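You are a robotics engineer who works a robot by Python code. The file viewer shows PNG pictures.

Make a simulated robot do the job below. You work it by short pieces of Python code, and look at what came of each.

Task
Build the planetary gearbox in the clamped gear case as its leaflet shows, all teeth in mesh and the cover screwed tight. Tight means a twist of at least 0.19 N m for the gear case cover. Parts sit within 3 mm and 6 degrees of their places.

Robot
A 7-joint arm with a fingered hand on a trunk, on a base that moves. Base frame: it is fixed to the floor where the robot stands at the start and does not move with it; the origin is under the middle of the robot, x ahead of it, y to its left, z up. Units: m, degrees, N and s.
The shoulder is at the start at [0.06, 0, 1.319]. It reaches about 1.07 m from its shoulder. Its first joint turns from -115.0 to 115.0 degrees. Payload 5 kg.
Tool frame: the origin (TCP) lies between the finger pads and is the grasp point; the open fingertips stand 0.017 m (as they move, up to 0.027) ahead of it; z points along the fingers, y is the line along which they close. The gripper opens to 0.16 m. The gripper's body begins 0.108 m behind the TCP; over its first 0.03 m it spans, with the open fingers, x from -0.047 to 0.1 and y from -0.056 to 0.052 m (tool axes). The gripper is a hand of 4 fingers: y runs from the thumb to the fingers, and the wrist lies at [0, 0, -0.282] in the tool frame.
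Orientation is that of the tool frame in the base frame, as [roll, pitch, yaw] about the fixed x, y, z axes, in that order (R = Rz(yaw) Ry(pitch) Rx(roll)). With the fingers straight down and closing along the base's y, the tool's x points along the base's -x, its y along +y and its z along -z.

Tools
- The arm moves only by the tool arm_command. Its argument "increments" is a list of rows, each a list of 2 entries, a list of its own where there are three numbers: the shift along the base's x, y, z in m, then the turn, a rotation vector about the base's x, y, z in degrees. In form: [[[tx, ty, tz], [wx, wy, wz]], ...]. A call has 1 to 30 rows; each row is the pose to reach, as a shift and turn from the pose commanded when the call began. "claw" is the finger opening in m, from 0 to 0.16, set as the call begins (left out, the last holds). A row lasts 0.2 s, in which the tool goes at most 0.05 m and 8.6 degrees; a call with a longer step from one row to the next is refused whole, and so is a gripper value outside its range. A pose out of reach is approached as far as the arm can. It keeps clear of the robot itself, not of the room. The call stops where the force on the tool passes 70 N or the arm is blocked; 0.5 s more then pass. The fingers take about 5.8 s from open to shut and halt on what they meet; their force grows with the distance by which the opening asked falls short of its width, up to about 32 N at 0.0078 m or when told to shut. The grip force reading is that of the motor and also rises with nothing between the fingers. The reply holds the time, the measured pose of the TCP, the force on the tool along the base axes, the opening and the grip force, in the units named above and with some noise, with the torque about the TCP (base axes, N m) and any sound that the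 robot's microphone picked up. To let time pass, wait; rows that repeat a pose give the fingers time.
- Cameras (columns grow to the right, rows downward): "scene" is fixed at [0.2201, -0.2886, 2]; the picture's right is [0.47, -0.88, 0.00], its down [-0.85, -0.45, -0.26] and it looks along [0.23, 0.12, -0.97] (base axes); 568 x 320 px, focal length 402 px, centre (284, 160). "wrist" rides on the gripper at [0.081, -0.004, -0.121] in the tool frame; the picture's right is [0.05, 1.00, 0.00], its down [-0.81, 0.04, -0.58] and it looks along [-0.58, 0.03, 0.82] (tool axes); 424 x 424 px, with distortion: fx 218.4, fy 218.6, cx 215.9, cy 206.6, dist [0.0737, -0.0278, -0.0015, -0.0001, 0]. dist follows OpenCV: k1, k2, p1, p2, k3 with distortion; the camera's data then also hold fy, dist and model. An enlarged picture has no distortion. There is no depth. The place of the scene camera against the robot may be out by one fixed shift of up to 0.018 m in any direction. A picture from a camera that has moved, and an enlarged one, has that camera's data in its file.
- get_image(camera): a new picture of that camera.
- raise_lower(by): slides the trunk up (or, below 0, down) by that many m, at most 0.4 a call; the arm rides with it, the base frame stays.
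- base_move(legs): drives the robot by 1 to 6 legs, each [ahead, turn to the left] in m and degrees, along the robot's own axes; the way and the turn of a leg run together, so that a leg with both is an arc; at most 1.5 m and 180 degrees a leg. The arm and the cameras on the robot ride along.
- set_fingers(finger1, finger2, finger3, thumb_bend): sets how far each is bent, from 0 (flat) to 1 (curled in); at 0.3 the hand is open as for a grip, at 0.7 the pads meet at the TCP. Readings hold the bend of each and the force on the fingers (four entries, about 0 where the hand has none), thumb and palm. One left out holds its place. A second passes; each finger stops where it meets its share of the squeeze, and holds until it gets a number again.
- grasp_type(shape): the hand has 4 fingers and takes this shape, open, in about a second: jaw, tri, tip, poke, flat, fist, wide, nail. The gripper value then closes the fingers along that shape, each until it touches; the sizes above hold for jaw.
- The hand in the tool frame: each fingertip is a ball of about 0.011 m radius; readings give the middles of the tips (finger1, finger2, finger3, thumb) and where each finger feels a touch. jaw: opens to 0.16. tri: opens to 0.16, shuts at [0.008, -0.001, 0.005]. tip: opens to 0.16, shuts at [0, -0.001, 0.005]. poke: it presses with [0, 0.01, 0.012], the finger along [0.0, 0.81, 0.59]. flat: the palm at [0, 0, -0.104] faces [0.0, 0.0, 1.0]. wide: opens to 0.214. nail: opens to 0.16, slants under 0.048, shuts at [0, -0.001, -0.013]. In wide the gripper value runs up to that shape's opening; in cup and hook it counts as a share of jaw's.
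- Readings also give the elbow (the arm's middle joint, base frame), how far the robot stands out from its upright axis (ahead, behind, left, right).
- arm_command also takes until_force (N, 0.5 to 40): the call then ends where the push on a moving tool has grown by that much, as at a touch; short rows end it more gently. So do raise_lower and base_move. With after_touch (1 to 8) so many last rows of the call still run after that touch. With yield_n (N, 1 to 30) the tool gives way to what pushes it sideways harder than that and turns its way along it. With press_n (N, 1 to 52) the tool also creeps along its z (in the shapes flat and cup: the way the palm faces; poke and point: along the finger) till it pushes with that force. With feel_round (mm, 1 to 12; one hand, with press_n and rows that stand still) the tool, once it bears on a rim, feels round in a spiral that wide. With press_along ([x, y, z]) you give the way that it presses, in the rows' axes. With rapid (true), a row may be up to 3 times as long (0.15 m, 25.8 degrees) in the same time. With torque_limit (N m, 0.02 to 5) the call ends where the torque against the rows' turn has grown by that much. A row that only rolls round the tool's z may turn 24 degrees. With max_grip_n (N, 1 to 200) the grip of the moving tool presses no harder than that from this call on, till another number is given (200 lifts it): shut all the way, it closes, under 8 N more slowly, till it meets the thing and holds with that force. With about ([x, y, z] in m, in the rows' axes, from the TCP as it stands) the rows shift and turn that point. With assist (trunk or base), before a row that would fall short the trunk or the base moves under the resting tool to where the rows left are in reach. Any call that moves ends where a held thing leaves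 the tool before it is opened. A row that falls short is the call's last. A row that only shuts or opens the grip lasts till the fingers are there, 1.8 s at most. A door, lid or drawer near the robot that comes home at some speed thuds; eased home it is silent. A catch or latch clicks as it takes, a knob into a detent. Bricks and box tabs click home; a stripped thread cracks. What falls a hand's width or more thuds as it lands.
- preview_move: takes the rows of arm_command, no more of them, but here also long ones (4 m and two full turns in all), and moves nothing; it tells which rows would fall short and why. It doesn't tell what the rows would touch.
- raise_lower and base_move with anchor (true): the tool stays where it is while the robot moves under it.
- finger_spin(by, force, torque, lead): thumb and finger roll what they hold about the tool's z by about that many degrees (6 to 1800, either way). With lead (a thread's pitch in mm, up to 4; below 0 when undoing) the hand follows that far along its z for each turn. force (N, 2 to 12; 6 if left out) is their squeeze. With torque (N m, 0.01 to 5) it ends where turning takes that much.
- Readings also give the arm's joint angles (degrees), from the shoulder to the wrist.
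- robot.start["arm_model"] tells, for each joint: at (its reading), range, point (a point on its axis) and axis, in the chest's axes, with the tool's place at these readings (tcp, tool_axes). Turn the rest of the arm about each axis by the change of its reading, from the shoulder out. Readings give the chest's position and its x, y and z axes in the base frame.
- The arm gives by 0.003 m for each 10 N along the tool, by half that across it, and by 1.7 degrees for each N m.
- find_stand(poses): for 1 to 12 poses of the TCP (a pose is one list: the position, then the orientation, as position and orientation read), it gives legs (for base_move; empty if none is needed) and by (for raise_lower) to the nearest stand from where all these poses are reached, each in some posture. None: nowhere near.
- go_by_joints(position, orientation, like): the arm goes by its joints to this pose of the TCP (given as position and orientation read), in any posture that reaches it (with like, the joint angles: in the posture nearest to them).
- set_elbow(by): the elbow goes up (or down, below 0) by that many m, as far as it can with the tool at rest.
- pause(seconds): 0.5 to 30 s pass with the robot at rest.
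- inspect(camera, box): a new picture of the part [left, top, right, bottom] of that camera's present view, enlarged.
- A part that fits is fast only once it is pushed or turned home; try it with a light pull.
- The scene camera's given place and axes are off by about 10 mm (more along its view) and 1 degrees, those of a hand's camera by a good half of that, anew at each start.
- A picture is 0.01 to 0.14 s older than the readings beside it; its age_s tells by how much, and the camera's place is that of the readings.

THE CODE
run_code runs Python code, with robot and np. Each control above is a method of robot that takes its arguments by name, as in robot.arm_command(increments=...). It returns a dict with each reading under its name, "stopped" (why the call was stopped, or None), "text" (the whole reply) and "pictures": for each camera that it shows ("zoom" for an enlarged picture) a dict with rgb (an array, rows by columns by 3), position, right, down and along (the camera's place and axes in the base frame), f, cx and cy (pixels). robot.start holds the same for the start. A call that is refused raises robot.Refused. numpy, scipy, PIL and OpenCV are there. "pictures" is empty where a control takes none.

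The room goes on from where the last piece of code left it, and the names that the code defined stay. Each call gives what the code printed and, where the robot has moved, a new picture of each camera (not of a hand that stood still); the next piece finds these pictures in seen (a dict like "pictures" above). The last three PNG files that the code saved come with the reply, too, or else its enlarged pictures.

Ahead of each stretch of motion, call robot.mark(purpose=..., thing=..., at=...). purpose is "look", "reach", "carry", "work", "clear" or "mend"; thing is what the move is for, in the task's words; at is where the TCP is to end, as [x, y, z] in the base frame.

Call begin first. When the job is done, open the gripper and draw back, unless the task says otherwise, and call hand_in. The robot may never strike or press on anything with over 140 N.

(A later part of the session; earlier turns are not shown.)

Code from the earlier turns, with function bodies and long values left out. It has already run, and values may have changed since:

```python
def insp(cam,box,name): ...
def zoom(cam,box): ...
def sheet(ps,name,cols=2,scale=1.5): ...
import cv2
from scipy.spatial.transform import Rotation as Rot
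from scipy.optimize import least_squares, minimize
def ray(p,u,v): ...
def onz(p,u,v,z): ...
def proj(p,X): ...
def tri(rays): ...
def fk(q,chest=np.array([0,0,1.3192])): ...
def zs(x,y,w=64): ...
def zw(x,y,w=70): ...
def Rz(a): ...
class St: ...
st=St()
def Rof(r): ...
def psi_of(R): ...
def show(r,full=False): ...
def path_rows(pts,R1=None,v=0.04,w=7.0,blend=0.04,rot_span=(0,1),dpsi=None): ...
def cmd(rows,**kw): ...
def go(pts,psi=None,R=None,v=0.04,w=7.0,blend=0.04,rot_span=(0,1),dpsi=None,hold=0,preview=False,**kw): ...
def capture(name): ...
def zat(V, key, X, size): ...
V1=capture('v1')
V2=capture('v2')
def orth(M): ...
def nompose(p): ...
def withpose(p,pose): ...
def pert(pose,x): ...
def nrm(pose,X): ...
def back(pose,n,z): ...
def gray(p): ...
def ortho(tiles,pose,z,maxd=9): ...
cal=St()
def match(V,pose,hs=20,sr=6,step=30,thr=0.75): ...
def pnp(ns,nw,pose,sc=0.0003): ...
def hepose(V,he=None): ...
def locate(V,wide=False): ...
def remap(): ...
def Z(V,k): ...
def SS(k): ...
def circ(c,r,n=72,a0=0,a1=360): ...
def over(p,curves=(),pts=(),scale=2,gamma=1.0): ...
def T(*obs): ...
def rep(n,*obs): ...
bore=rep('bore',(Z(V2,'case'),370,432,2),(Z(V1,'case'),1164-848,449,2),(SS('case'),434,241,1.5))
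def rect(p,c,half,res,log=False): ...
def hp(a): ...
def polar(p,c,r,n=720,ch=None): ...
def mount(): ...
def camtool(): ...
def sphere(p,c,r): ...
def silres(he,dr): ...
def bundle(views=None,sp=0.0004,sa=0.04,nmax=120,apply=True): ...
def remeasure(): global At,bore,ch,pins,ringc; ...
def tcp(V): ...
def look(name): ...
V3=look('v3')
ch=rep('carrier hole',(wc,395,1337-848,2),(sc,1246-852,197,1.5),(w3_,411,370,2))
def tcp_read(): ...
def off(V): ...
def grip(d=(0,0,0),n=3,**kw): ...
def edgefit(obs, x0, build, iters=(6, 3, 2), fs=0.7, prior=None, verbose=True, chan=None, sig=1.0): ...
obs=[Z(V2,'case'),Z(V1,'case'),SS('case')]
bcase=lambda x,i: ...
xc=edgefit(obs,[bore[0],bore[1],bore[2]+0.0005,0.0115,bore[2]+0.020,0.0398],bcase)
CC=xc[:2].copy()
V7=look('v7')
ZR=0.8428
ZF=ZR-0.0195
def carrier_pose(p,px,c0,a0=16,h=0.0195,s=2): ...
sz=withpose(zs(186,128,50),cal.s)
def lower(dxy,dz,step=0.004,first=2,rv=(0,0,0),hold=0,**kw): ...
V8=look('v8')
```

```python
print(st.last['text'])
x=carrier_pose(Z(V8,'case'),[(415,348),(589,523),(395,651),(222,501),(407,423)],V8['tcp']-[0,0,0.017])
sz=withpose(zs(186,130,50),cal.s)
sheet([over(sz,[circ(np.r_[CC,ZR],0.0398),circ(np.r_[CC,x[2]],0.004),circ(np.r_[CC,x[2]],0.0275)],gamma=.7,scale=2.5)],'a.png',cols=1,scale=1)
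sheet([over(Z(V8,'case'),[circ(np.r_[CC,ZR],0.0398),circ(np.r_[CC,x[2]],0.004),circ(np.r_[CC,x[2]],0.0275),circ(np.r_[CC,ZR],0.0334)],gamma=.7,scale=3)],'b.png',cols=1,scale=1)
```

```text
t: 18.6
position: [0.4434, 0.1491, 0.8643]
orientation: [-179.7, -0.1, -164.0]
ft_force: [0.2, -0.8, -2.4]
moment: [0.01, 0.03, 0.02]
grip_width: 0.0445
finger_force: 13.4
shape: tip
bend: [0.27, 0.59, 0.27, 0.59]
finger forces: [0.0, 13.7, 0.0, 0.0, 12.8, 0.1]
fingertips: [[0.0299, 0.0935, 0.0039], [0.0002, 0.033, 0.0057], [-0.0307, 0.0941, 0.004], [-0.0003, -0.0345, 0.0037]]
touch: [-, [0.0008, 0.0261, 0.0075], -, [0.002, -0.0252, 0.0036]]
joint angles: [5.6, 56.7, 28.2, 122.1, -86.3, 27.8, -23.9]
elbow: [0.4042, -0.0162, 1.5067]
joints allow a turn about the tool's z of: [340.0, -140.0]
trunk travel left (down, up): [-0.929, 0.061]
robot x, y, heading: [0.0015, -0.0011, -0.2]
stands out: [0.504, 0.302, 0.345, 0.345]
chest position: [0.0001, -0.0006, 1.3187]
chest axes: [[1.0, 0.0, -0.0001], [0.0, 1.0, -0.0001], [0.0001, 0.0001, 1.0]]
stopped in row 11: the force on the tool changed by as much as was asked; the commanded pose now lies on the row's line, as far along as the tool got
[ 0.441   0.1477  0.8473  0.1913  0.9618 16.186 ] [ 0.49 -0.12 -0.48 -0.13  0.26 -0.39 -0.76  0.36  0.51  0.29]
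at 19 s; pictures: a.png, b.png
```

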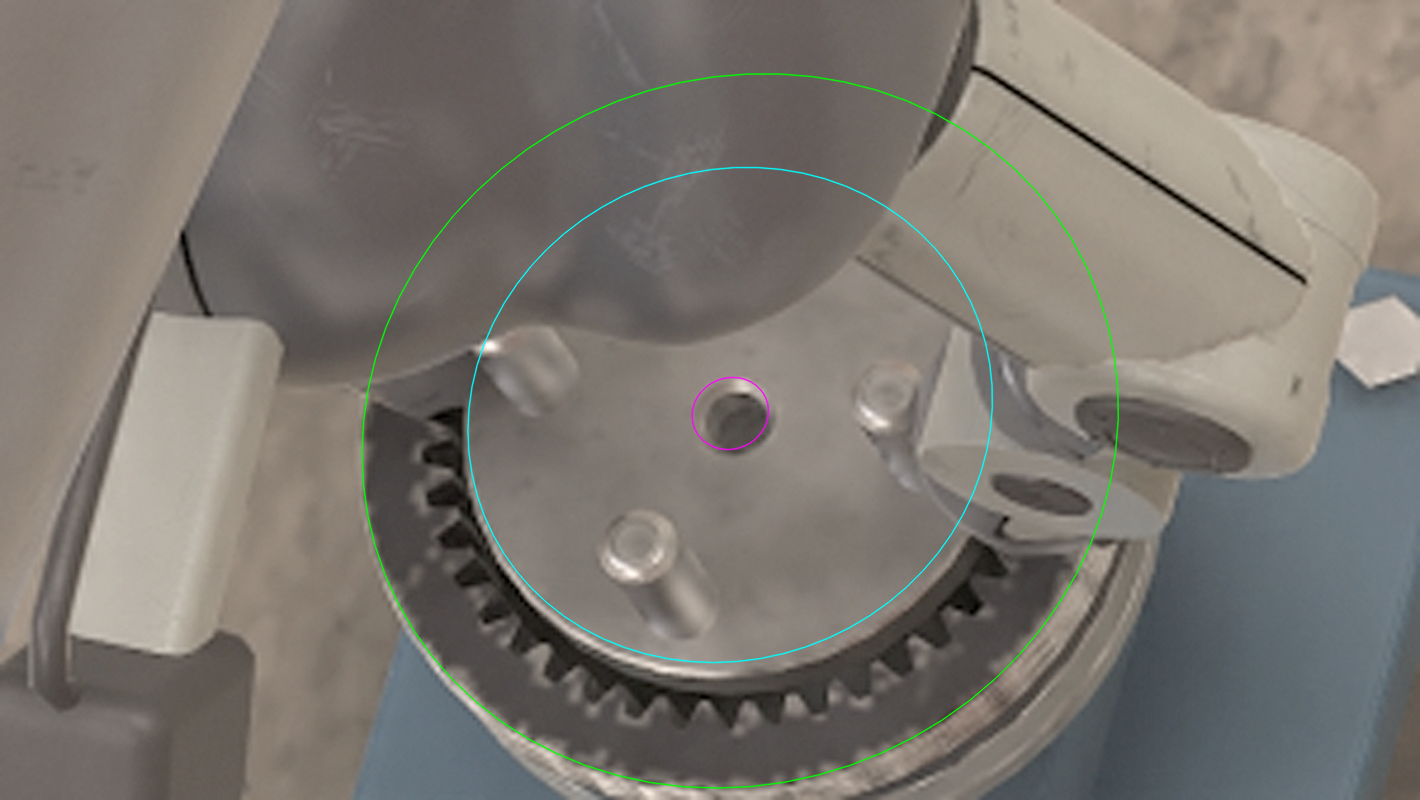

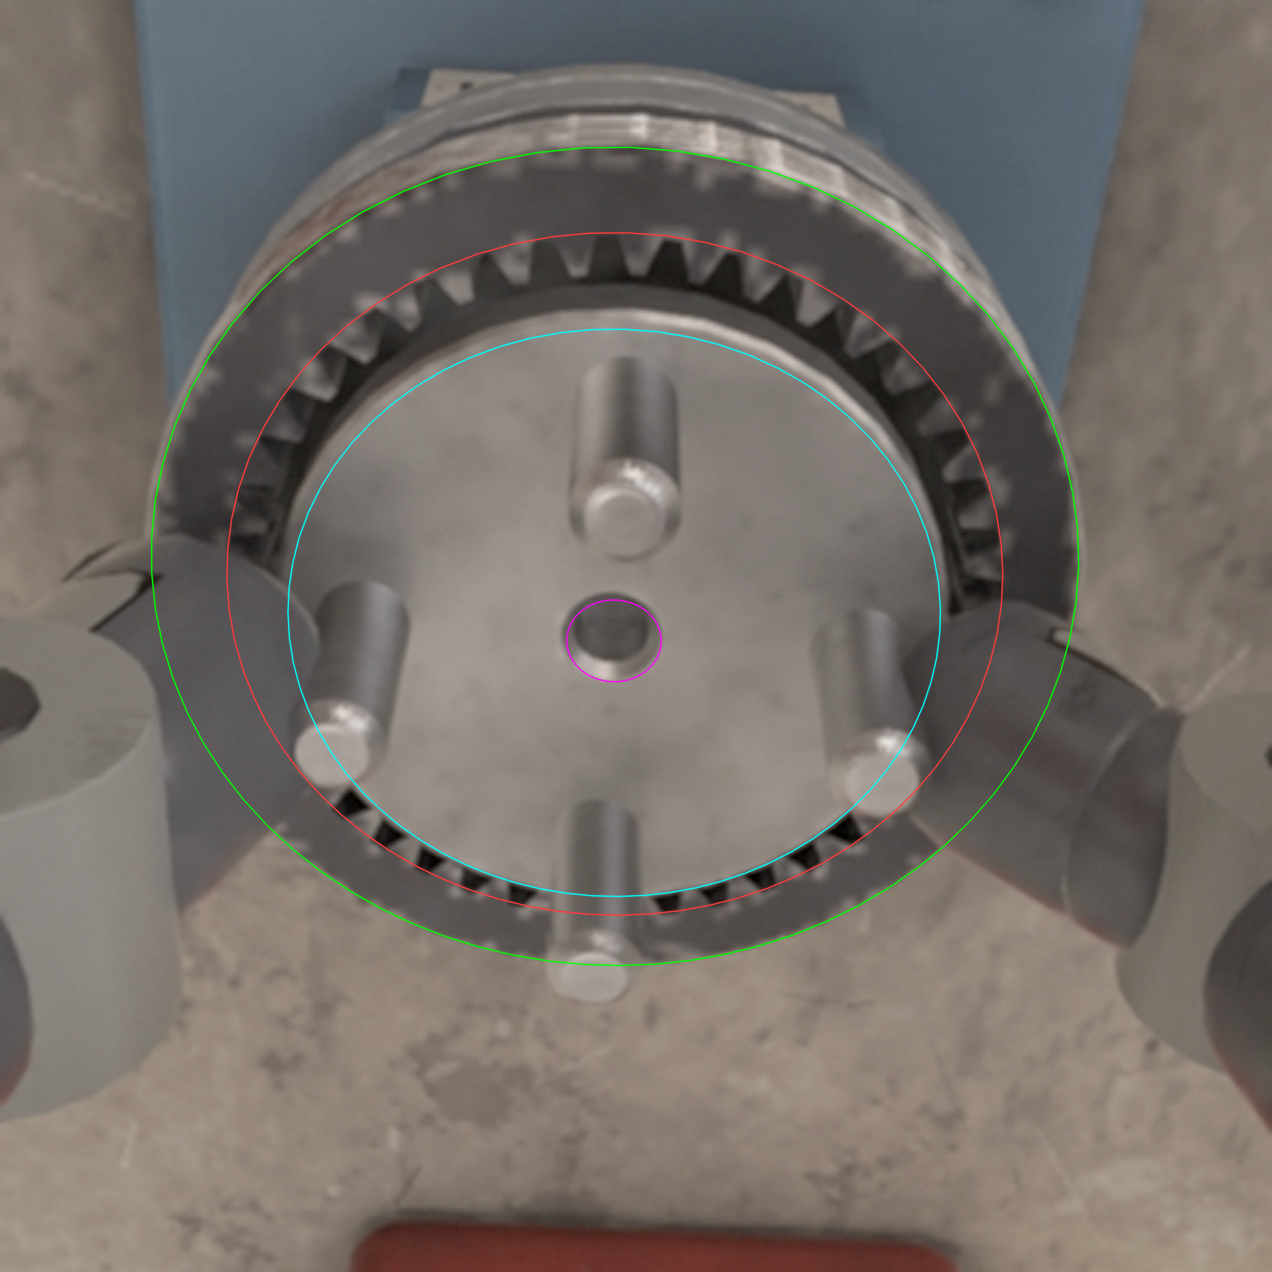

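```python
def cmd(rows,**kw):
    r=robot.arm_command(increments=rows,**kw)
    st.last=r;st.pprev=st.p.copy(); st.Rprev=st.R.copy()
    pm=np.array(r['position'],float);s=r['stopped'] or ''
    import re
    m=re.search(r'row (\d+)',s)
    if s and m and 'on the row' in s and 'press_n' not in kw:
        i=int(m.group(1))-1
        a=np.array(rows[i-1]) if i>0 else np.zeros((2,3));b=np.array(rows[i])
        d=b[0]-a[0];u=(pm-st.p-a[0])@d/max(d@d,1e-12)
        st.p=st.p+a[0]+u*d;u=np.clip(u,0,1);st.R=Rot.from_rotvec(a[1]+u*(b[1]-a[1]),degrees=True).as_matrix()@st.R
    elif s or any(k in kw for k in('press_n','yield_n')):
        st.p=pm if s or 'yield_n' in kw or 'feel_round' in kw else np.r_[(st.p+rows[-1][0])[:2],pm[2]]
        if np.linalg.norm(rows[-1][1])>0:
            st.R=Rz(psi_of(Rof(r))-psi_of(st.R))@st.R if s else Rot.from_rotvec(rows[-1][1],degrees=True).as_matrix()@st.R
    else:
        st.p=st.p+np.array(rows[-1][0]); st.R=Rot.from_rotvec(rows[-1][1],degrees=True).as_matrix()@st.R
    st.log.append((st.p.copy(),st.R.copy(),{k:v for k,v in r.items() if k!='pictures'}))
    return r
def show(r,full=False):
    skip=('text','pictures','shape','bend','elbow','trunk travel left (down, up)','robot x, y, heading','stands out','chest position','chest axes')
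    print({k:v for k,v in r.items() if k not in skip})
st.p=np.array([CC[0]+0.0014,CC[1]+0.0007,0.8643])
r=lower([0.0005,0.0003],-0.0038,step=0.0013,first=1,hold=1,until_force=8)
V9=look('v9')
sheet([zat(V9,'case',np.r_[CC,ZF+0.025],0.11)],'a.png',scale=2,cols=1)
```

```text
{'stopped': "stopped in row 4: the force on the tool changed by as much as was asked; the commanded pose now lies on the row's line, as far along as the tool got", 't': 19.9, 'position': [0.4436, 0.1494, 0.8643], 'orientation': [-179.7, -0.1, -164.0], 'ft_force': [-0.9, 0.0, -3.3], 'moment': [-0.01, -0.01, 0.01], 'grip_width': 0.0445, 'finger_force': 14.3, 'finger forces': [0.1, 13.6, 0.0, 0.0, 12.9, 0.0], 'fingertips': [[0.0299, 0.0935, 0.0039], [0.0002, 0.033, 0.0057], [-0.0307, 0.0941, 0.004], [-0.0003, -0.0345, 0.0037]], 'touch': [None, [0.002, 0.0266, 0.0074], None, [0.0015, -0.0248, 0.004]], 'joint angles': [5.5, 56.7, 28.2, 122.0, -86.1, 27.8, -24.0], "joints allow a turn about the tool's z of": [330.0, -140.0], 'stopped in row 4': "the force on the tool changed by as much as was asked; the commanded pose now lies on the row's line, as far along as the tool got"}
v9 n 182 231 med mm 0.059 vs reading mm [-0.9745  0.6751 -1.0165] deg [ 0.0578 -0.0103 -0.0228]
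  tcp [0.4427 0.1482 0.864 ] psi 15.93 zaxis tilt deg [-0.1125 -0.2931] cmd-tcp mm [ 0.7326  0.8475 -3.4983]
at 20 s; pictures: scene, wrist, a.png
```

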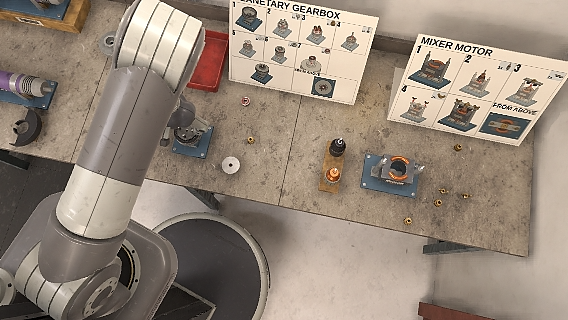

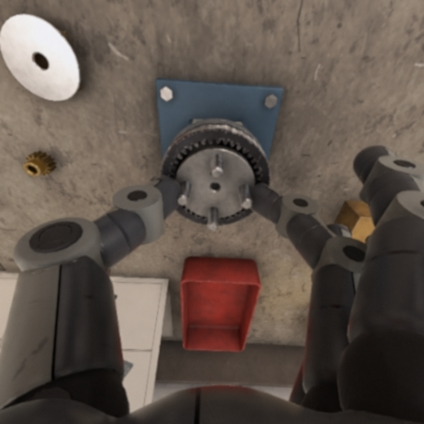

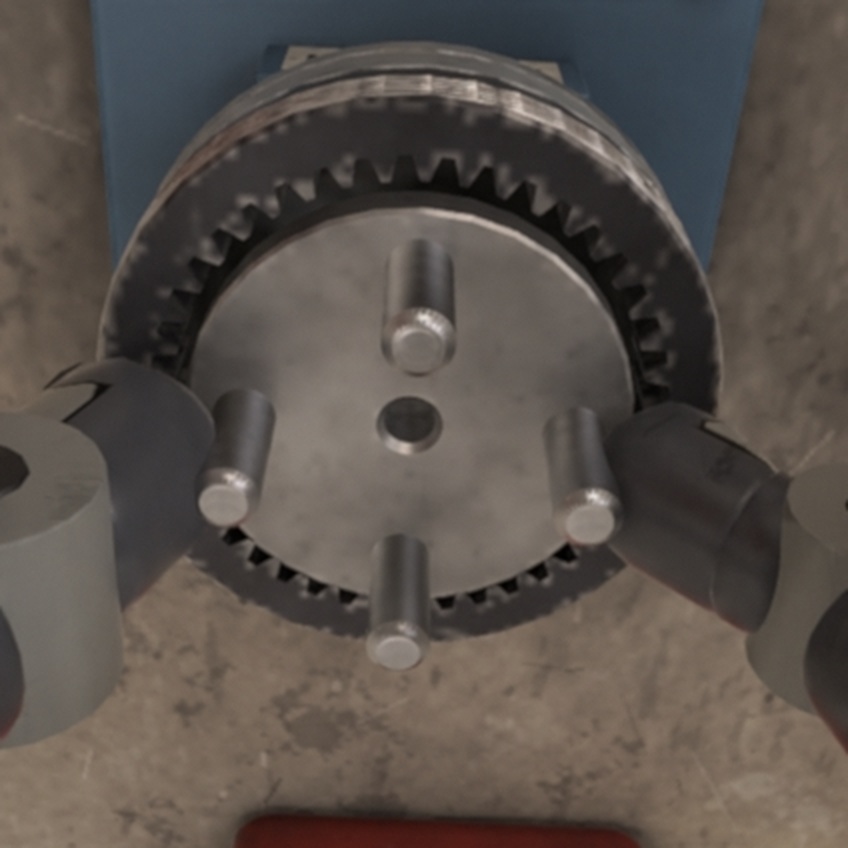

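```python
st.p=np.array([0.4434,0.1490,0.8643])
robot.mark(purpose='clear',thing='planet carrier',at=[0.443,0.149,0.885])
r=cmd([[[0,0,z],[0,0,0]] for z in (0,0,0.002,0.008,0.016,0.02)],claw=0.058);show(r)
V10=look('v10')
sheet([zat(V10,'case',np.r_[CC,ZF+0.02],0.10)],'a.png',scale=2.5,cols=1)
sz=withpose(zs(187,132,45),cal.s);sheet([over(sz,[circ(np.r_[CC,ZR],0.0398)],gamma=.7,scale=2.5)],'b.png',cols=1,scale=1)
```

```text
{'stopped': None, 't': 22.4, 'position': [0.4424, 0.1496, 0.8837], 'orientation': [-179.7, -0.1, -164.0], 'ft_force': [-0.1, 0.2, 0.5], 'moment': [0.02, 0.04, -0.02], 'grip_width': 0.0575, 'finger_force': 0.1, 'finger forces': [0.1, 0.1, 0.0, 0.0, 0.0, 0.0], 'fingertips': [[0.0306, 0.1256, -0.015], [-0.0003, 0.0389, 0.0069], [-0.0299, 0.1249, -0.0152], [-0.0004, -0.0415, 0.0037]], 'joint angles': [7.0, 54.1, 30.2, 123.4, -83.1, 29.2, -27.4], "joints allow a turn about the tool's z of": [330.0, -140.0]}
v10 n 242 301 med mm 0.051 vs reading mm [-0.6506 -0.7659 -0.7136] deg [0.1531 0.0264 0.1784]
  tcp [0.4421 0.1486 0.884 ] psi 15.97 zaxis tilt deg [-0.0969 -0.3209] cmd-tcp mm [1.2767 0.4426 0.2915]
at 22 s; pictures: scene, wrist, a.png, b.png
```

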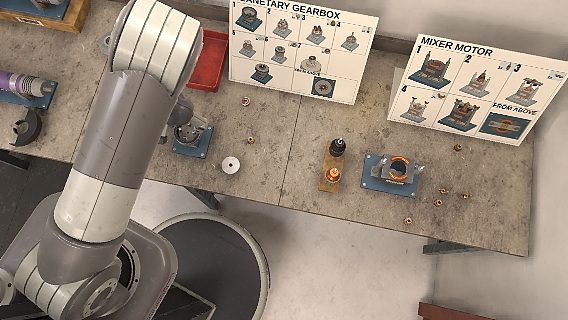

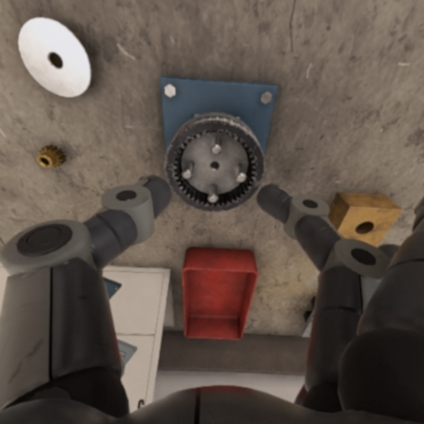

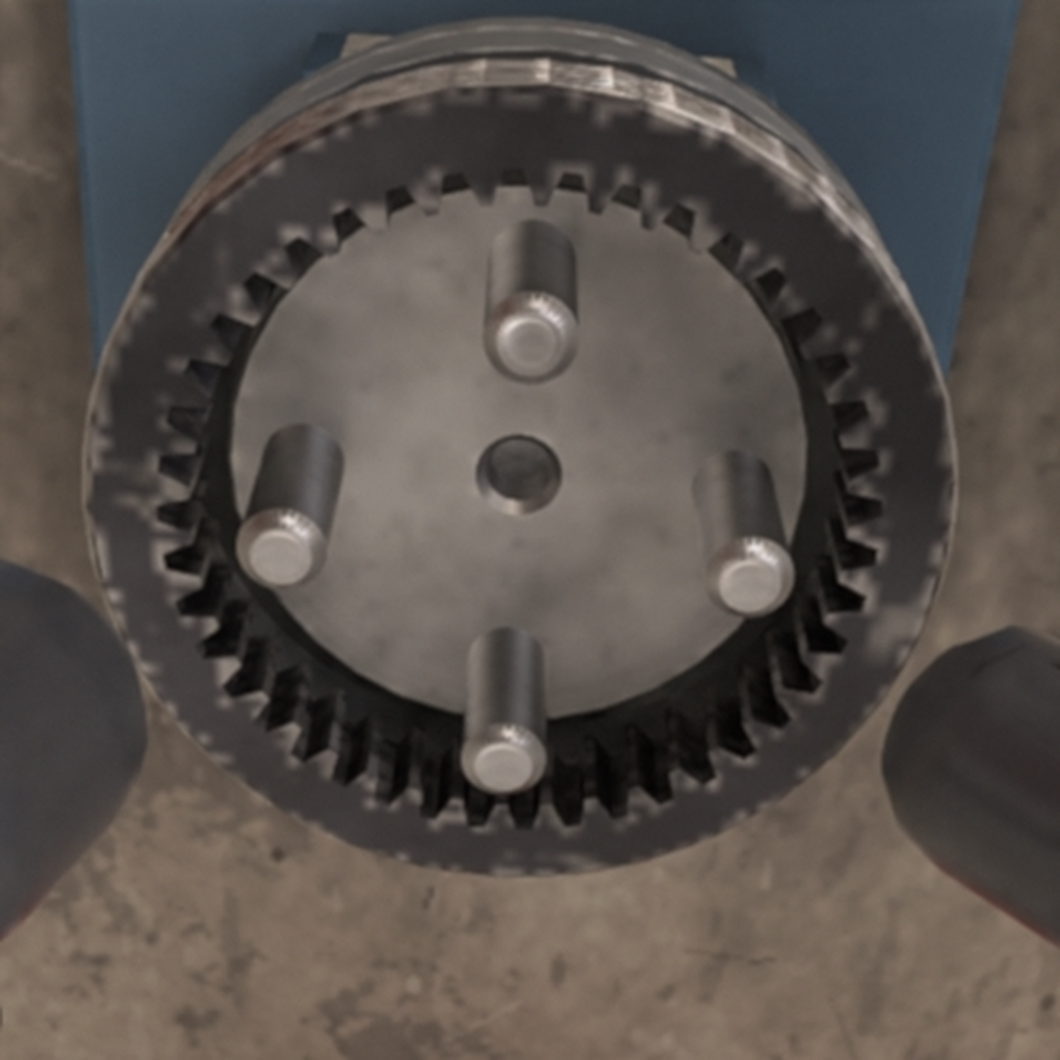

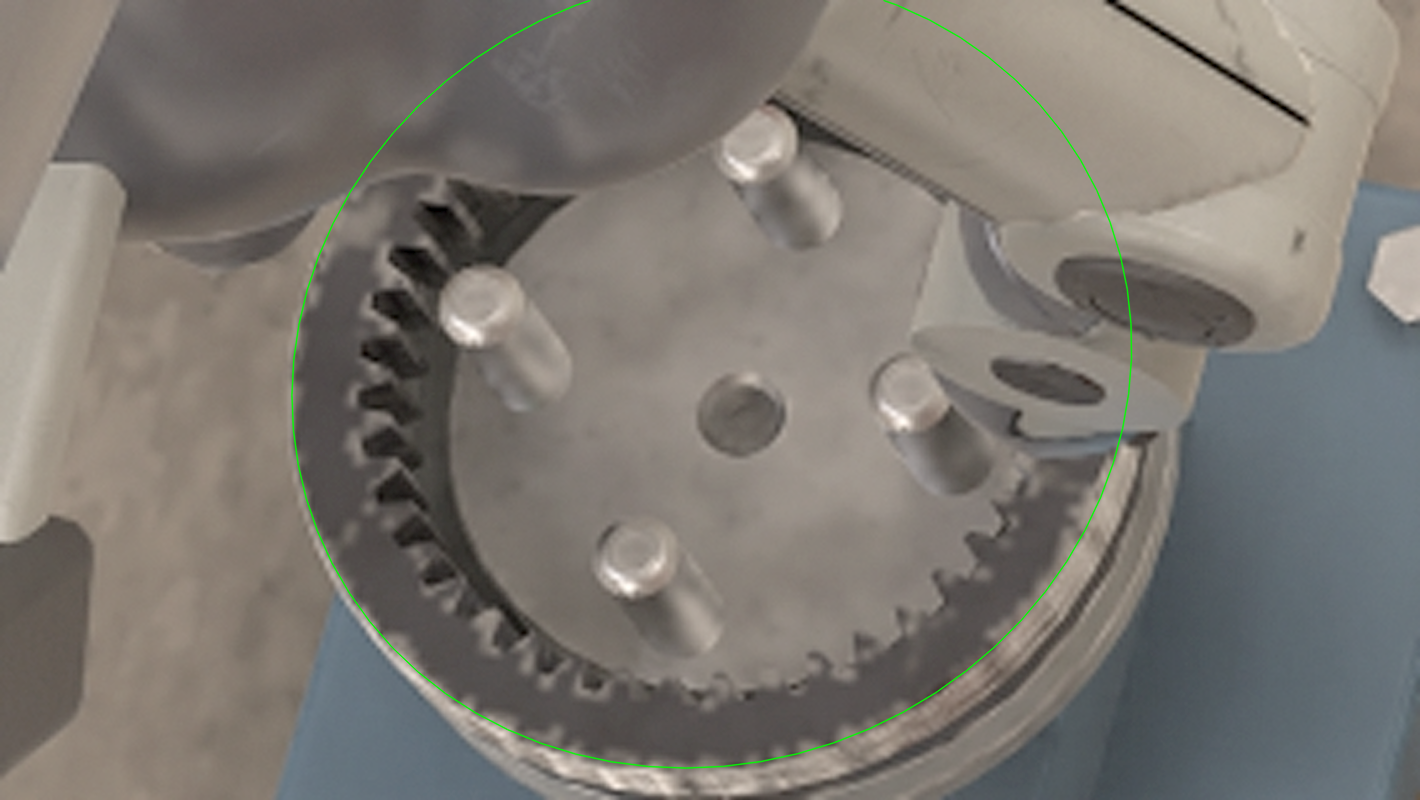

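```python
w=Z(V10,'case');SZ10=sz
PINS=np.array([rep('pin',(w,a,b,2.5),(sz,c,d,2.5)) for a,b,c,d in [(530,340,632,551),(751,586,477,298),(502,768,753,139),(277,557,905,386)]])
hole=rep('hole',(w,518,473,2.5),(sz,740,411,2.5))
print(PINS.mean(0),CC,np.degrees(np.arctan2(*(PINS-PINS.mean(0))[:,[1,0]].T)),'pin top - ring',PINS[:,2].mean()-ZR,'disc - ring',hole[2]-ZR)
# planet model
def gear_outline(N=14,m=0.0015,ra=0.01175,rf=0.00862,bl=0.00033):
    rp=N*m/2;rb=rp*np.cos(np.radians(20));inv=lambda a:np.tan(a)-a
    rs=np.linspace(rf+0.0003,ra,7)
    half=(np.pi*m/2-bl)/2/rp+inv(np.radians(20))-inv(np.arccos(np.minimum(1,rb/rs)))
    teeth=[]
    for k in range(N):
        a=np.r_[-half,half[::-1]]+2*np.pi*k/N;r_=np.r_[rs,rs[::-1]]
        teeth.append(np.c_[r_*np.cos(a),r_*np.sin(a),0*a])
    return np.array(teeth)
TEETH=gear_outline()
PG=dict(hg=0.012,ht=0.022,rh=0.0075,rb=0.00415,ch=0.001)
def bodyR(x): return Rot.from_rotvec([x[3],x[4],0],degrees=True).as_matrix()@Rz(x[5])
def planet_model(x0,p,g=PG,excl=None):
    # edges seen from picture p, in the planet's own frame (origin: middle of its underside)
    o=bodyR(x0).T@(p['position']-x0[:3]);E=[]
    az=np.degrees(np.arctan2(o[1],o[0]));sh=-o[:2]/o[2]*(g['ht']-g['hg'])
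    for k,t in enumerate(TEETH):
        c=t[[0,6,7,13],:2];u=np.clip(c@sh/(sh@sh),0,1);d=np.linalg.norm(c-u[:,None]*sh,axis=1)
        if d.min()>g['rh']+0.0003 and not(excl and excl((k*360/14-az+180)%360-180)): E.append(('g',t,0))
    E.append(('b',circ([0,0,0],1,40,az+70,az+290),0))
    E.append(('t',circ([0,0,0],1,40,az+110,az+250),0))
    E.append(('c',circ([0,0,0],1,50,az+50,az+310),0))
    return E
def place_model(E,x,g=PG):
    R=bodyR(x);out=[]
    for k,C,pol in E:
        if k=='g': P=C+[0,0,g['hg']]
        elif k=='b': P=C*g['rb']+[0,0,g['ht']-g['ch']]
        elif k=='c': P=C*(g['rb']+g['ch'])+[0,0,g['ht']]
        elif k=='t': P=C*(g['rh']-0.0005)+[0,0,g['ht']]
        out.append((P@R.T+x[:3],pol))
    return out
obs=[Z(V1,'A'),Z(V2,'A'),SS('A')]
At=T((obs[0],1079-848,1300-848,2),(obs[2],415,705-480,1.5))[0]
x0=np.r_[At[:2],cal.z,0,0,16.3]
Es=[planet_model(x0,p) for p in obs]
def bb(x,i):
    g=dict(hg=x[3],ht=x[4],rh=x[5],rb=x[6],ch=x[7]);return place_model(Es[i],np.r_[x[0],x[1],cal.z,0,0,x[2]],g)
xa=edgefit(obs,[x0[0],x0[1],16.3,0.012,0.022,0.0075,0.00415,0.001],bb,iters=(5,3,2,2));print(xa*1e3)
sheet([over(p,[c for c,_ in bb(xa,i)]) for i,p in enumerate(obs[:2])],'a.png',scale=1)
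```

```text
pin [0.4207 0.1418 0.8513] h 93.52 [0.17 0.17]
pin [0.4355 0.168  0.8511] h 93.27 [0.07 0.07]
pin [0.4613 0.1533 0.8513] h 93.51 [0.04 0.04]
pin [0.4466 0.1273 0.8522] h 94.35 [0.1 0.1]
hole [0.441  0.1477 0.8314] h 73.63 [0.24 0.24]
[0.441  0.1476 0.8515] [0.4415 0.148 ] [-163.9679  105.0968   15.7258  -74.7112] pin top - ring 0.008665720658972531 disc - ring -0.011363868164331992
fit [ 0.5232 -0.0181 19.9978  0.0121  0.0211  0.0075  0.0042  0.001 ] med px 0.25
[  523.1803   -18.093  19997.7987    12.0715    21.0647     7.4502     4.2034     1.0413]
at 22 s; pictures: a.png
```

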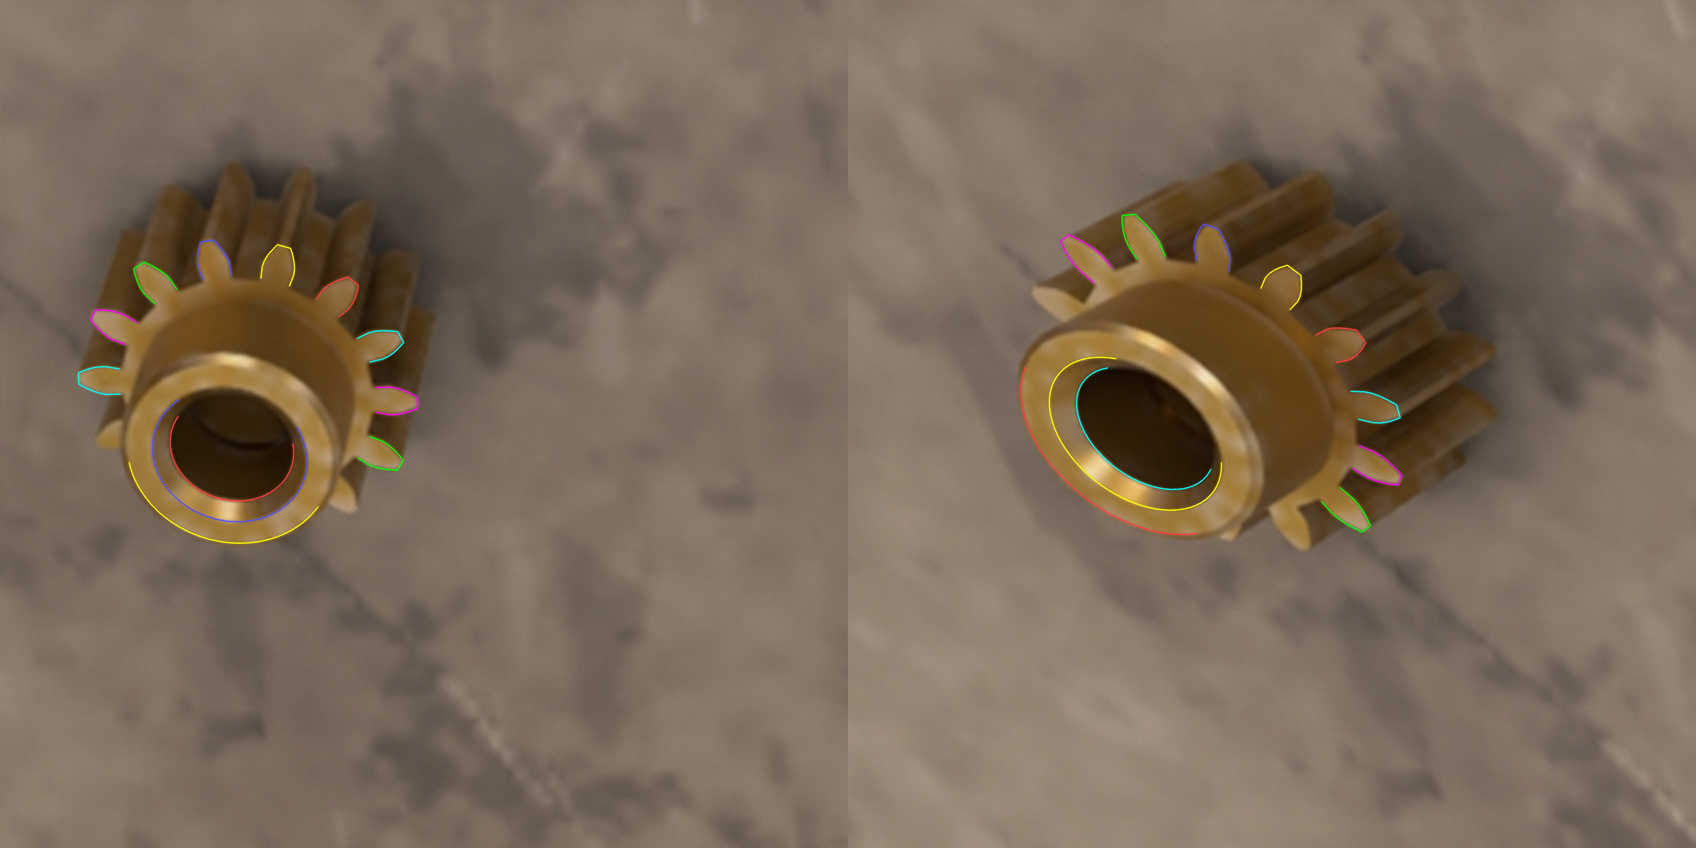

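```python
PG.update(hg=0.012,ht=0.021,rh=0.00745,rb=0.0042,ch=0.001)
def ring_outline(N=42,m=0.0015,ri=0.0303,ro=0.0333,bl=0.00033):
    rp=N*m/2;rb=rp*np.cos(np.radians(20));inv=lambda a:np.tan(a)-a
    rs=np.linspace(ri,ro,6)
    half=(np.pi*m/2+bl)/2/rp+inv(np.radians(20))-inv(np.arccos(np.minimum(1,rb/rs)))
    out=[]
    for k in range(N):
        a=np.r_[-half,-half[-1]/2,0,half[-1]/2,half[::-1]]+2*np.pi*k/N;r_=np.r_[rs,ro,ro,ro,rs[::-1]]
        out.append(np.c_[r_*np.cos(a),r_*np.sin(a),0*a])
    return np.array(out)
def bring(x,i=0):
    G=ring_outline(ro=x[4],bl=x[5]) if len(x)>4 else GAPS
    return [(g@Rz(x[3]).T+x[:3],0) for g in G]
lg=lambda im:60*np.log(im.mean(2)+10)
obs=[Z(V2,'case'),Z(V1,'case'),SS('case'),Z(V10,'case'),Z(V8,'case'),SZ10]
xr=edgefit(obs,[CC[0],CC[1],ZR,3.25,0.0333,0.00033],bring,iters=(3,2,2),chan=lg);print(xr*1e3)
GAPS=ring_outline(ro=xr[4],bl=xr[5])
for p in obs:
    print(edgefit([p],xr[[0,1,3]],lambda x,i:bring(np.r_[x[:2],xr[2],x[2]]),iters=(2,2),chan=lg,verbose=False)*[1e3,1e3,1],edgefit([p],xr[:4],bring,iters=(2,2),chan=lg,verbose=False)*[1e3,1e3,1e3,1])
sheet([over(obs[3],[c for c,_ in bring(xr)],gamma=.6,scale=3.5)],'a.png',cols=1,scale=1)
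x=carrier_pose(Z(V10,'case'),[(530,340),(751,586),(502,768),(277,557),(518,473)],hole,s=2.5,h=0.020)
```

```text
fit [0.4414 0.148  0.8434 3.1661 0.0332 0.0003] med px 0.25
[ 441.4167  147.9636  843.3811 3166.1188   33.2098    0.2576]
[441.4364 147.9626   3.1721] [441.4375 147.9626 843.3757   3.1736]
[441.4294 147.9297   3.1318] [441.4733 148.0192 843.2471   3.1246]
[441.419  147.9972   3.1475] [441.2895 147.7249 844.0694   3.14  ]
[441.417  147.9568   3.1633] [441.4294 147.9615 843.3476   3.1603]
[441.4381 147.9611   3.1587] [441.5131 147.995  843.2063   3.1612]
[441.2336 147.9842   3.1363] [441.0571 147.5937 844.3693   3.1338]
[ 0.4404  0.1474  0.8326  0.0506  0.0795 15.9698] [-0.01  0.59  0.29 -0.51 -0.05  0.17 -0.26 -0.46  0.02  0.19]
at 22 s; pictures: a.png
```

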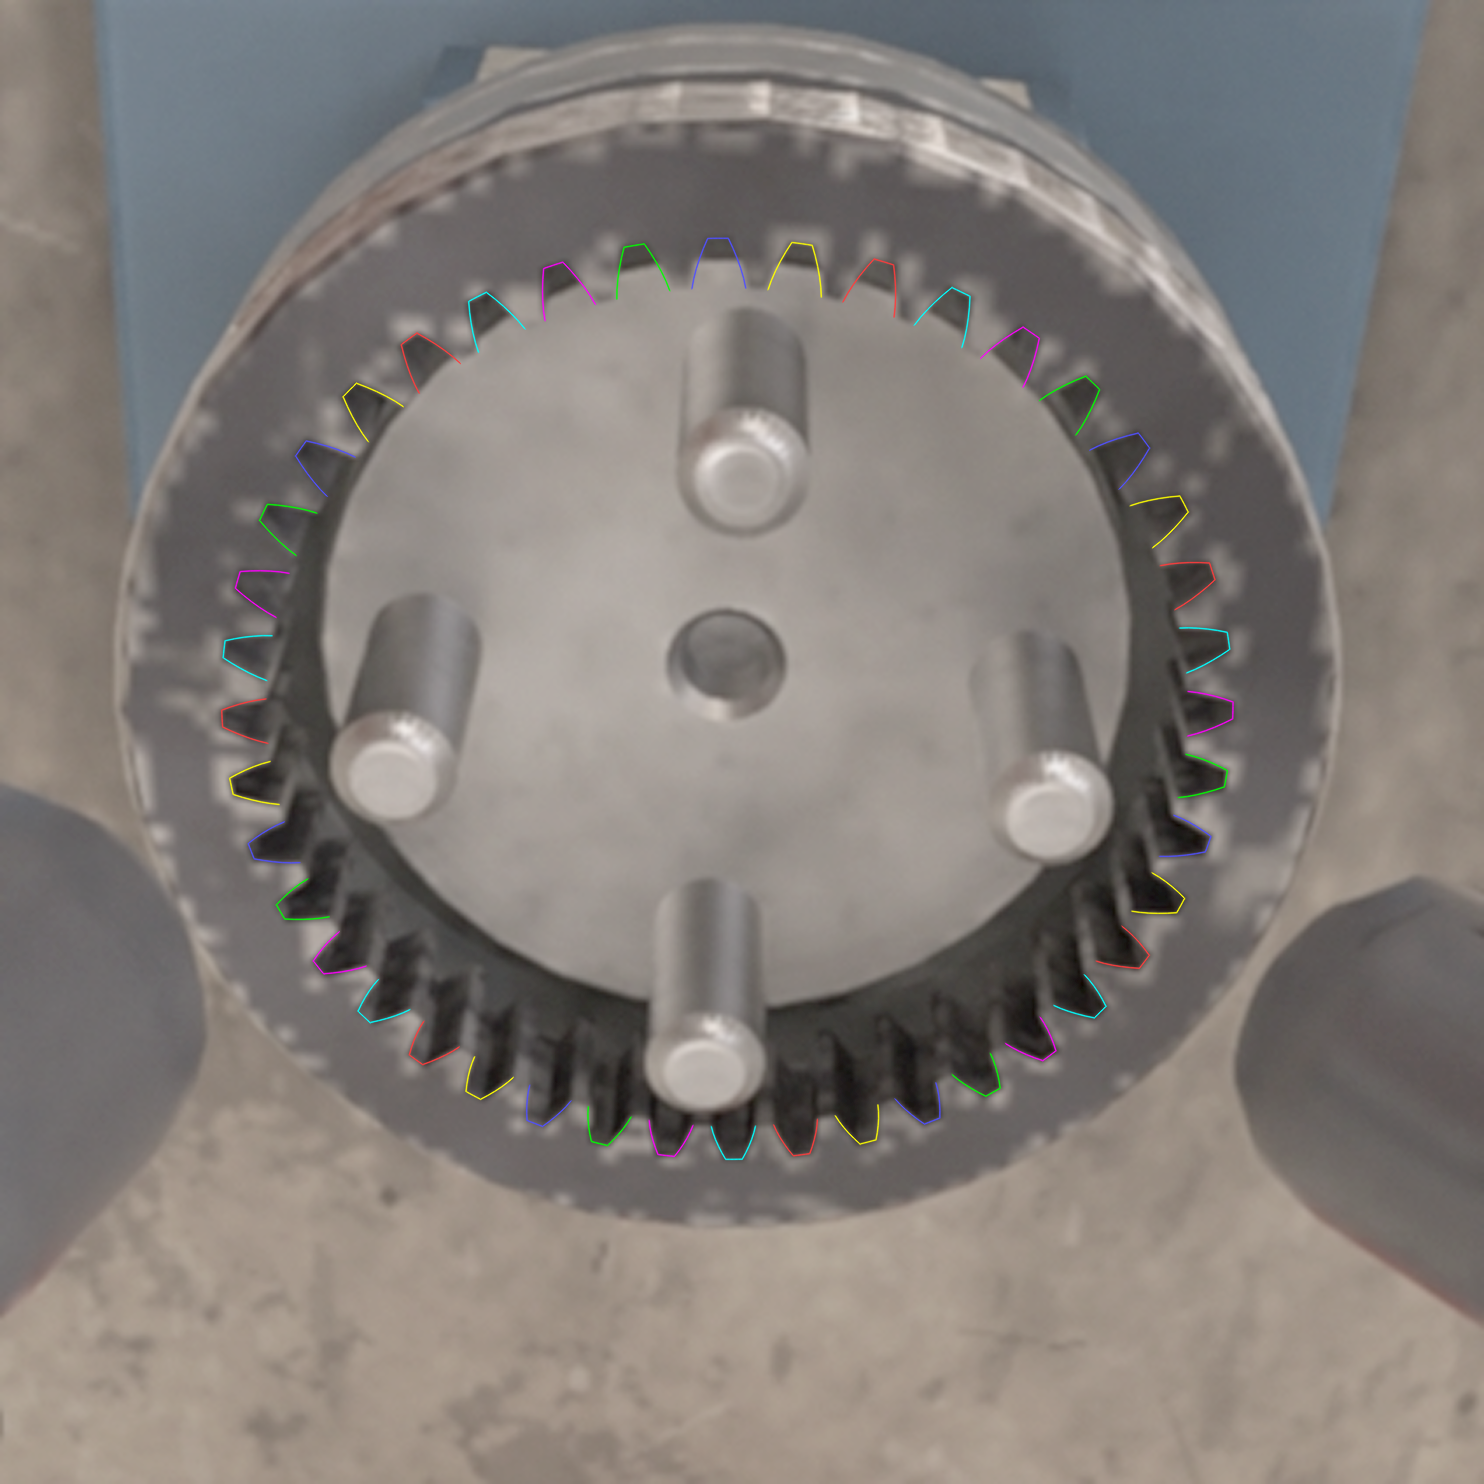

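```python
CC=xr[:2].copy();ZR=xr[2];RG=xr[3];PITCH=360/14
wrap=lambda a,p=PITCH:(a+p/2)%p-p/2
def fit_planet(obs,x0,free=(0,1,5),iters=(6,3,2,2),prior=None,excl=None,name=None,scale=2):
    x0=np.array(x0,float);free=list(free)
    Es=[planet_model(x0,p,excl=excl) for p in obs]
    def full(y): x=x0.copy();x[free]=y;return x
    y=edgefit(obs,x0[free],lambda y,i:place_model(Es[i],full(y)),iters=iters,prior=(lambda y:prior(full(y))) if prior else None,verbose=False)
    x=full(y)
    if name: sheet([over(p,[c for c,_ in place_model(Es[i],x)],scale=scale,gamma=.8) for i,p in enumerate(obs)],name,scale=1,cols=min(2,len(obs)))
    return x
PA=np.r_[xa[:2],cal.z,0,0,xa[2]]
HG=0.027
robot.mark(purpose='reach',thing='planet gear',at=[float(PA[0]),float(PA[1]),float(cal.z+HG)])
psiA=16+wrap(PA[5]-3.2)-PITCH;print(psiA)
o=np.array([0.0006,0.0005,0])
r=go([[0.47,0.09,0.895],[PA[0],PA[1],0.875],np.r_[PA[:2],cal.z+HG+0.018]+o],psi=psiA,v=0.03,blend=0.05,rot_span=(0,0.7),claw=0.032,hold=1)
V11=look('v11')
zat(V11,'A',PA[:3]+[0,0,0.012],0.045)
print(fit_planet([Z(V11,'A')],PA,name='a.png'),PA)
print(fit_planet([Z(V11,'A')],PA,free=range(6)))
```

```text
-18.630772749259915
{'stopped': None, 't': 25.1, 'position': [0.5218, -0.0168, 0.8025], 'orientation': [-179.5, -0.2, 161.5], 'ft_force': [-0.3, 0.8, 0.1], 'moment': [0.02, 0.0, -0.02], 'grip_width': 0.0323, 'finger_force': 0.1, 'finger forces': [0.0, 0.0, 0.0, 0.0, 0.0, 0.1], 'fingertips': [[0.0306, 0.1256, -0.015], [0.0005, 0.0268, 0.0063], [-0.0299, 0.1249, -0.0152], [0.0005, -0.0288, 0.0035]], 'joint angles': [21.2, 65.2, 21.2, 108.5, -74.9, 24.5, -22.2], "joints allow a turn about the tool's z of": [320.0, -150.0]}
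v11 n 152 157 med mm 0.030 vs reading mm [-1.3634 -0.4447  0.1162] deg [0.0556 0.0325 0.0697]
  tcp [ 0.5216 -0.0173  0.8031] psi -18.66 zaxis tilt deg [-0.3242 -0.4362] cmd-tcp mm [ 2.2261 -0.2863 -0.3412]
[ 0.5232 -0.0181  0.7578  0.      0.     19.9908] [ 0.5232 -0.0181  0.7578  0.      0.     19.9978]
[ 0.5232 -0.0181  0.7576  0.0833  0.3819 19.9761]
at 25 s; pictures: scene, wrist, a.png
```

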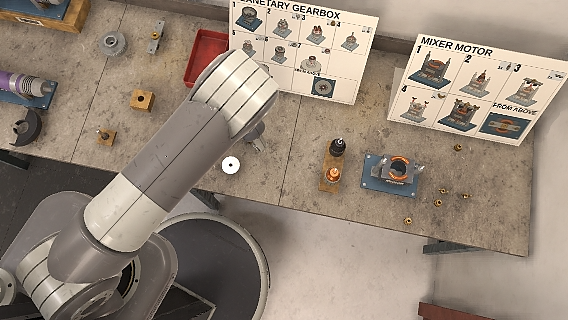

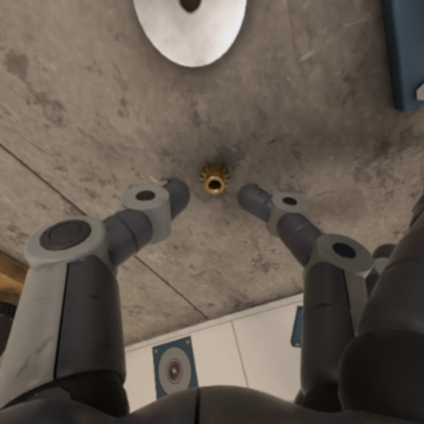

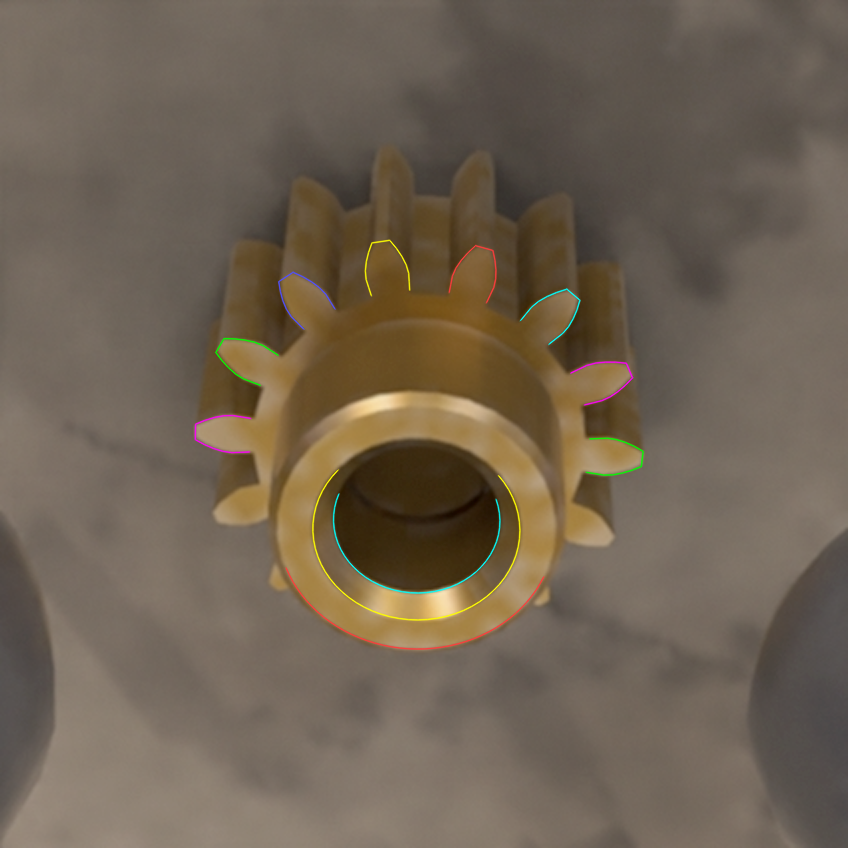

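```python
tgt=np.r_[PA[:2],cal.z+HG]
d=tgt-V11['tcp']
r=lower(d[:2],d[2],step=0.006,first=1,hold=1,claw=0.026)
V12=look('v12');print((tgt-V12['tcp'])*1e3)
sheet([zat(V12,'A',PA[:3]+[0,0,0.016],0.07)],'a.png',scale=2,cols=1)
```

```text
{'stopped': None, 't': 26.2, 'position': [0.5255, -0.0188, 0.7847], 'orientation': [-179.4, -0.2, 161.5], 'ft_force': [0.0, 0.7, 0.5], 'moment': [0.0, 0.0, 0.02], 'grip_width': 0.0257, 'finger_force': 0.0, 'finger forces': [0.0, 0.0, 0.0, 0.0, 0.1, 0.0], 'fingertips': [[0.0306, 0.1256, -0.015], [0.0003, 0.0242, 0.0064], [-0.0299, 0.1249, -0.0152], [0.0001, -0.0259, 0.004]], 'joint angles': [20.4, 67.8, 20.2, 106.2, -75.3, 23.8, -21.8], "joints allow a turn about the tool's z of": [320.0, -150.0]}
v12 n 131 135 med mm 0.034 vs reading mm [-0.5802  1.0427  1.4129] deg [0.0561 0.0032 0.0724]
  tcp [ 0.525  -0.0189  0.7842] psi -18.67 zaxis tilt deg [-0.3542 -0.4545] cmd-tcp mm [0.4389 0.4977 0.2542]
[-1.7872  0.784   0.5954]
at 26 s; pictures: scene, wrist, a.png
```

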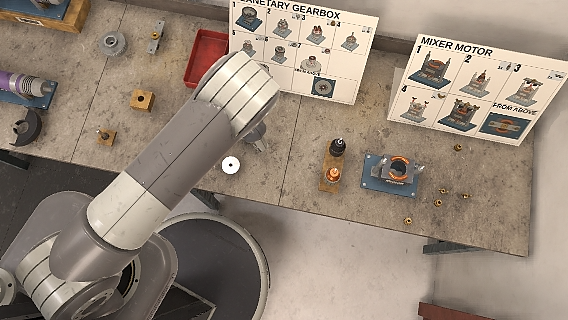

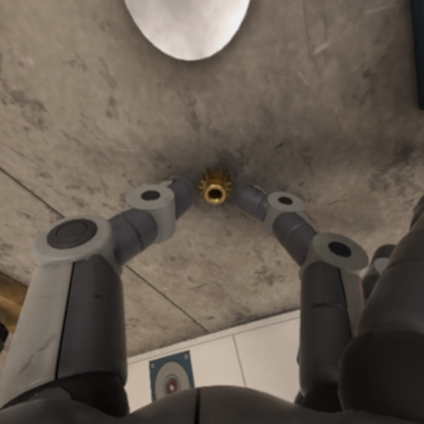

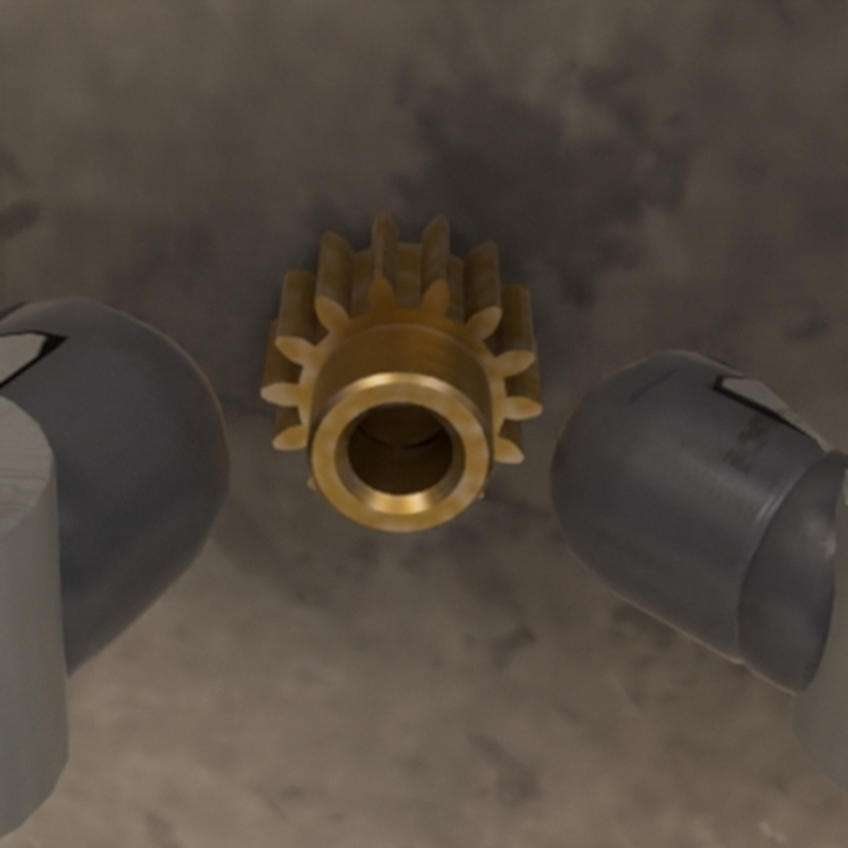

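```python
OFF=np.array([0.0005,0.0005,0.0])
r=grip([-0.0017,0.0009,0.0004],n=2)
r=grip(n=4,claw=0.0,max_grip_n=7)
V13=look('v13');print((tgt-V13['tcp'])*1e3)
zat(V13,'A',PA[:3]+[0,0,0.016],0.05)
ex=lambda a:abs(a)>75
x=fit_planet([Z(V13,'A')],PA,free=range(6),iters=(8,5,3,2,2),excl=ex,name='a.png');print(x,PA)
```

```text
{'stopped': None, 't': 26.8, 'position': [0.523, -0.0168, 0.7836], 'orientation': [-179.5, -0.2, 161.5], 'ft_force': [-0.8, 0.7, 0.2], 'moment': [0.05, 0.03, 0.0], 'grip_width': 0.0258, 'finger_force': 0.1, 'finger forces': [0.0, 0.0, 0.1, 0.0, 0.0, 0.1], 'fingertips': [[0.0306, 0.1256, -0.015], [0.0003, 0.0242, 0.0064], [-0.0299, 0.1249, -0.0152], [0.0001, -0.0259, 0.004]], 'joint angles': [21.2, 68.2, 21.1, 106.5, -77.8, 24.5, -20.2], "joints allow a turn about the tool's z of": [320.0, -150.0]}
{'stopped': None, 't': 28.7, 'position': [0.5242, -0.0178, 0.7845], 'orientation': [-179.6, -0.1, 161.5], 'ft_force': [0.3, 0.3, 3.2], 'mean force': [0.18, -0.08, 2.22], 'moment': [0.04, -0.02, 0.01], 'grip_width': 0.0126, 'finger_force': 7.0, 'finger forces': [0.1, 7.5, 0.0, 0.1, 6.1, 0.1], 'fingertips': [[0.0301, 0.1006, 0.002], [0.0005, 0.0145, 0.0054], [-0.0306, 0.1011, 0.0013], [-0.0004, -0.0167, 0.0044]], 'touch': [None, [0.0001, 0.0102, 0.0104], None, [0.0004, -0.0077, 0.0062]], 'joint angles': [21.3, 68.0, 21.2, 106.6, -77.7, 24.5, -20.3], "joints allow a turn about the tool's z of": [320.0, -150.0]}
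v13 n 124 125 med mm 0.039 vs reading mm [ 0.7388 -0.0342  0.063 ] deg [-0.0917 -0.0249  0.1077]
  tcp [ 0.5236 -0.0172  0.786 ] psi -18.64 zaxis tilt deg [-0.2143 -0.3675] cmd-tcp mm [ 0.1115 -0.2605 -1.1518]
[-0.4146 -0.8742 -1.2106]
[ 0.5234 -0.0183  0.7583 -3.6426  0.2174 19.1672] [ 0.5232 -0.0181  0.7578  0.      0.     19.9978]
at 29 s; pictures: scene, wrist, a.png
```

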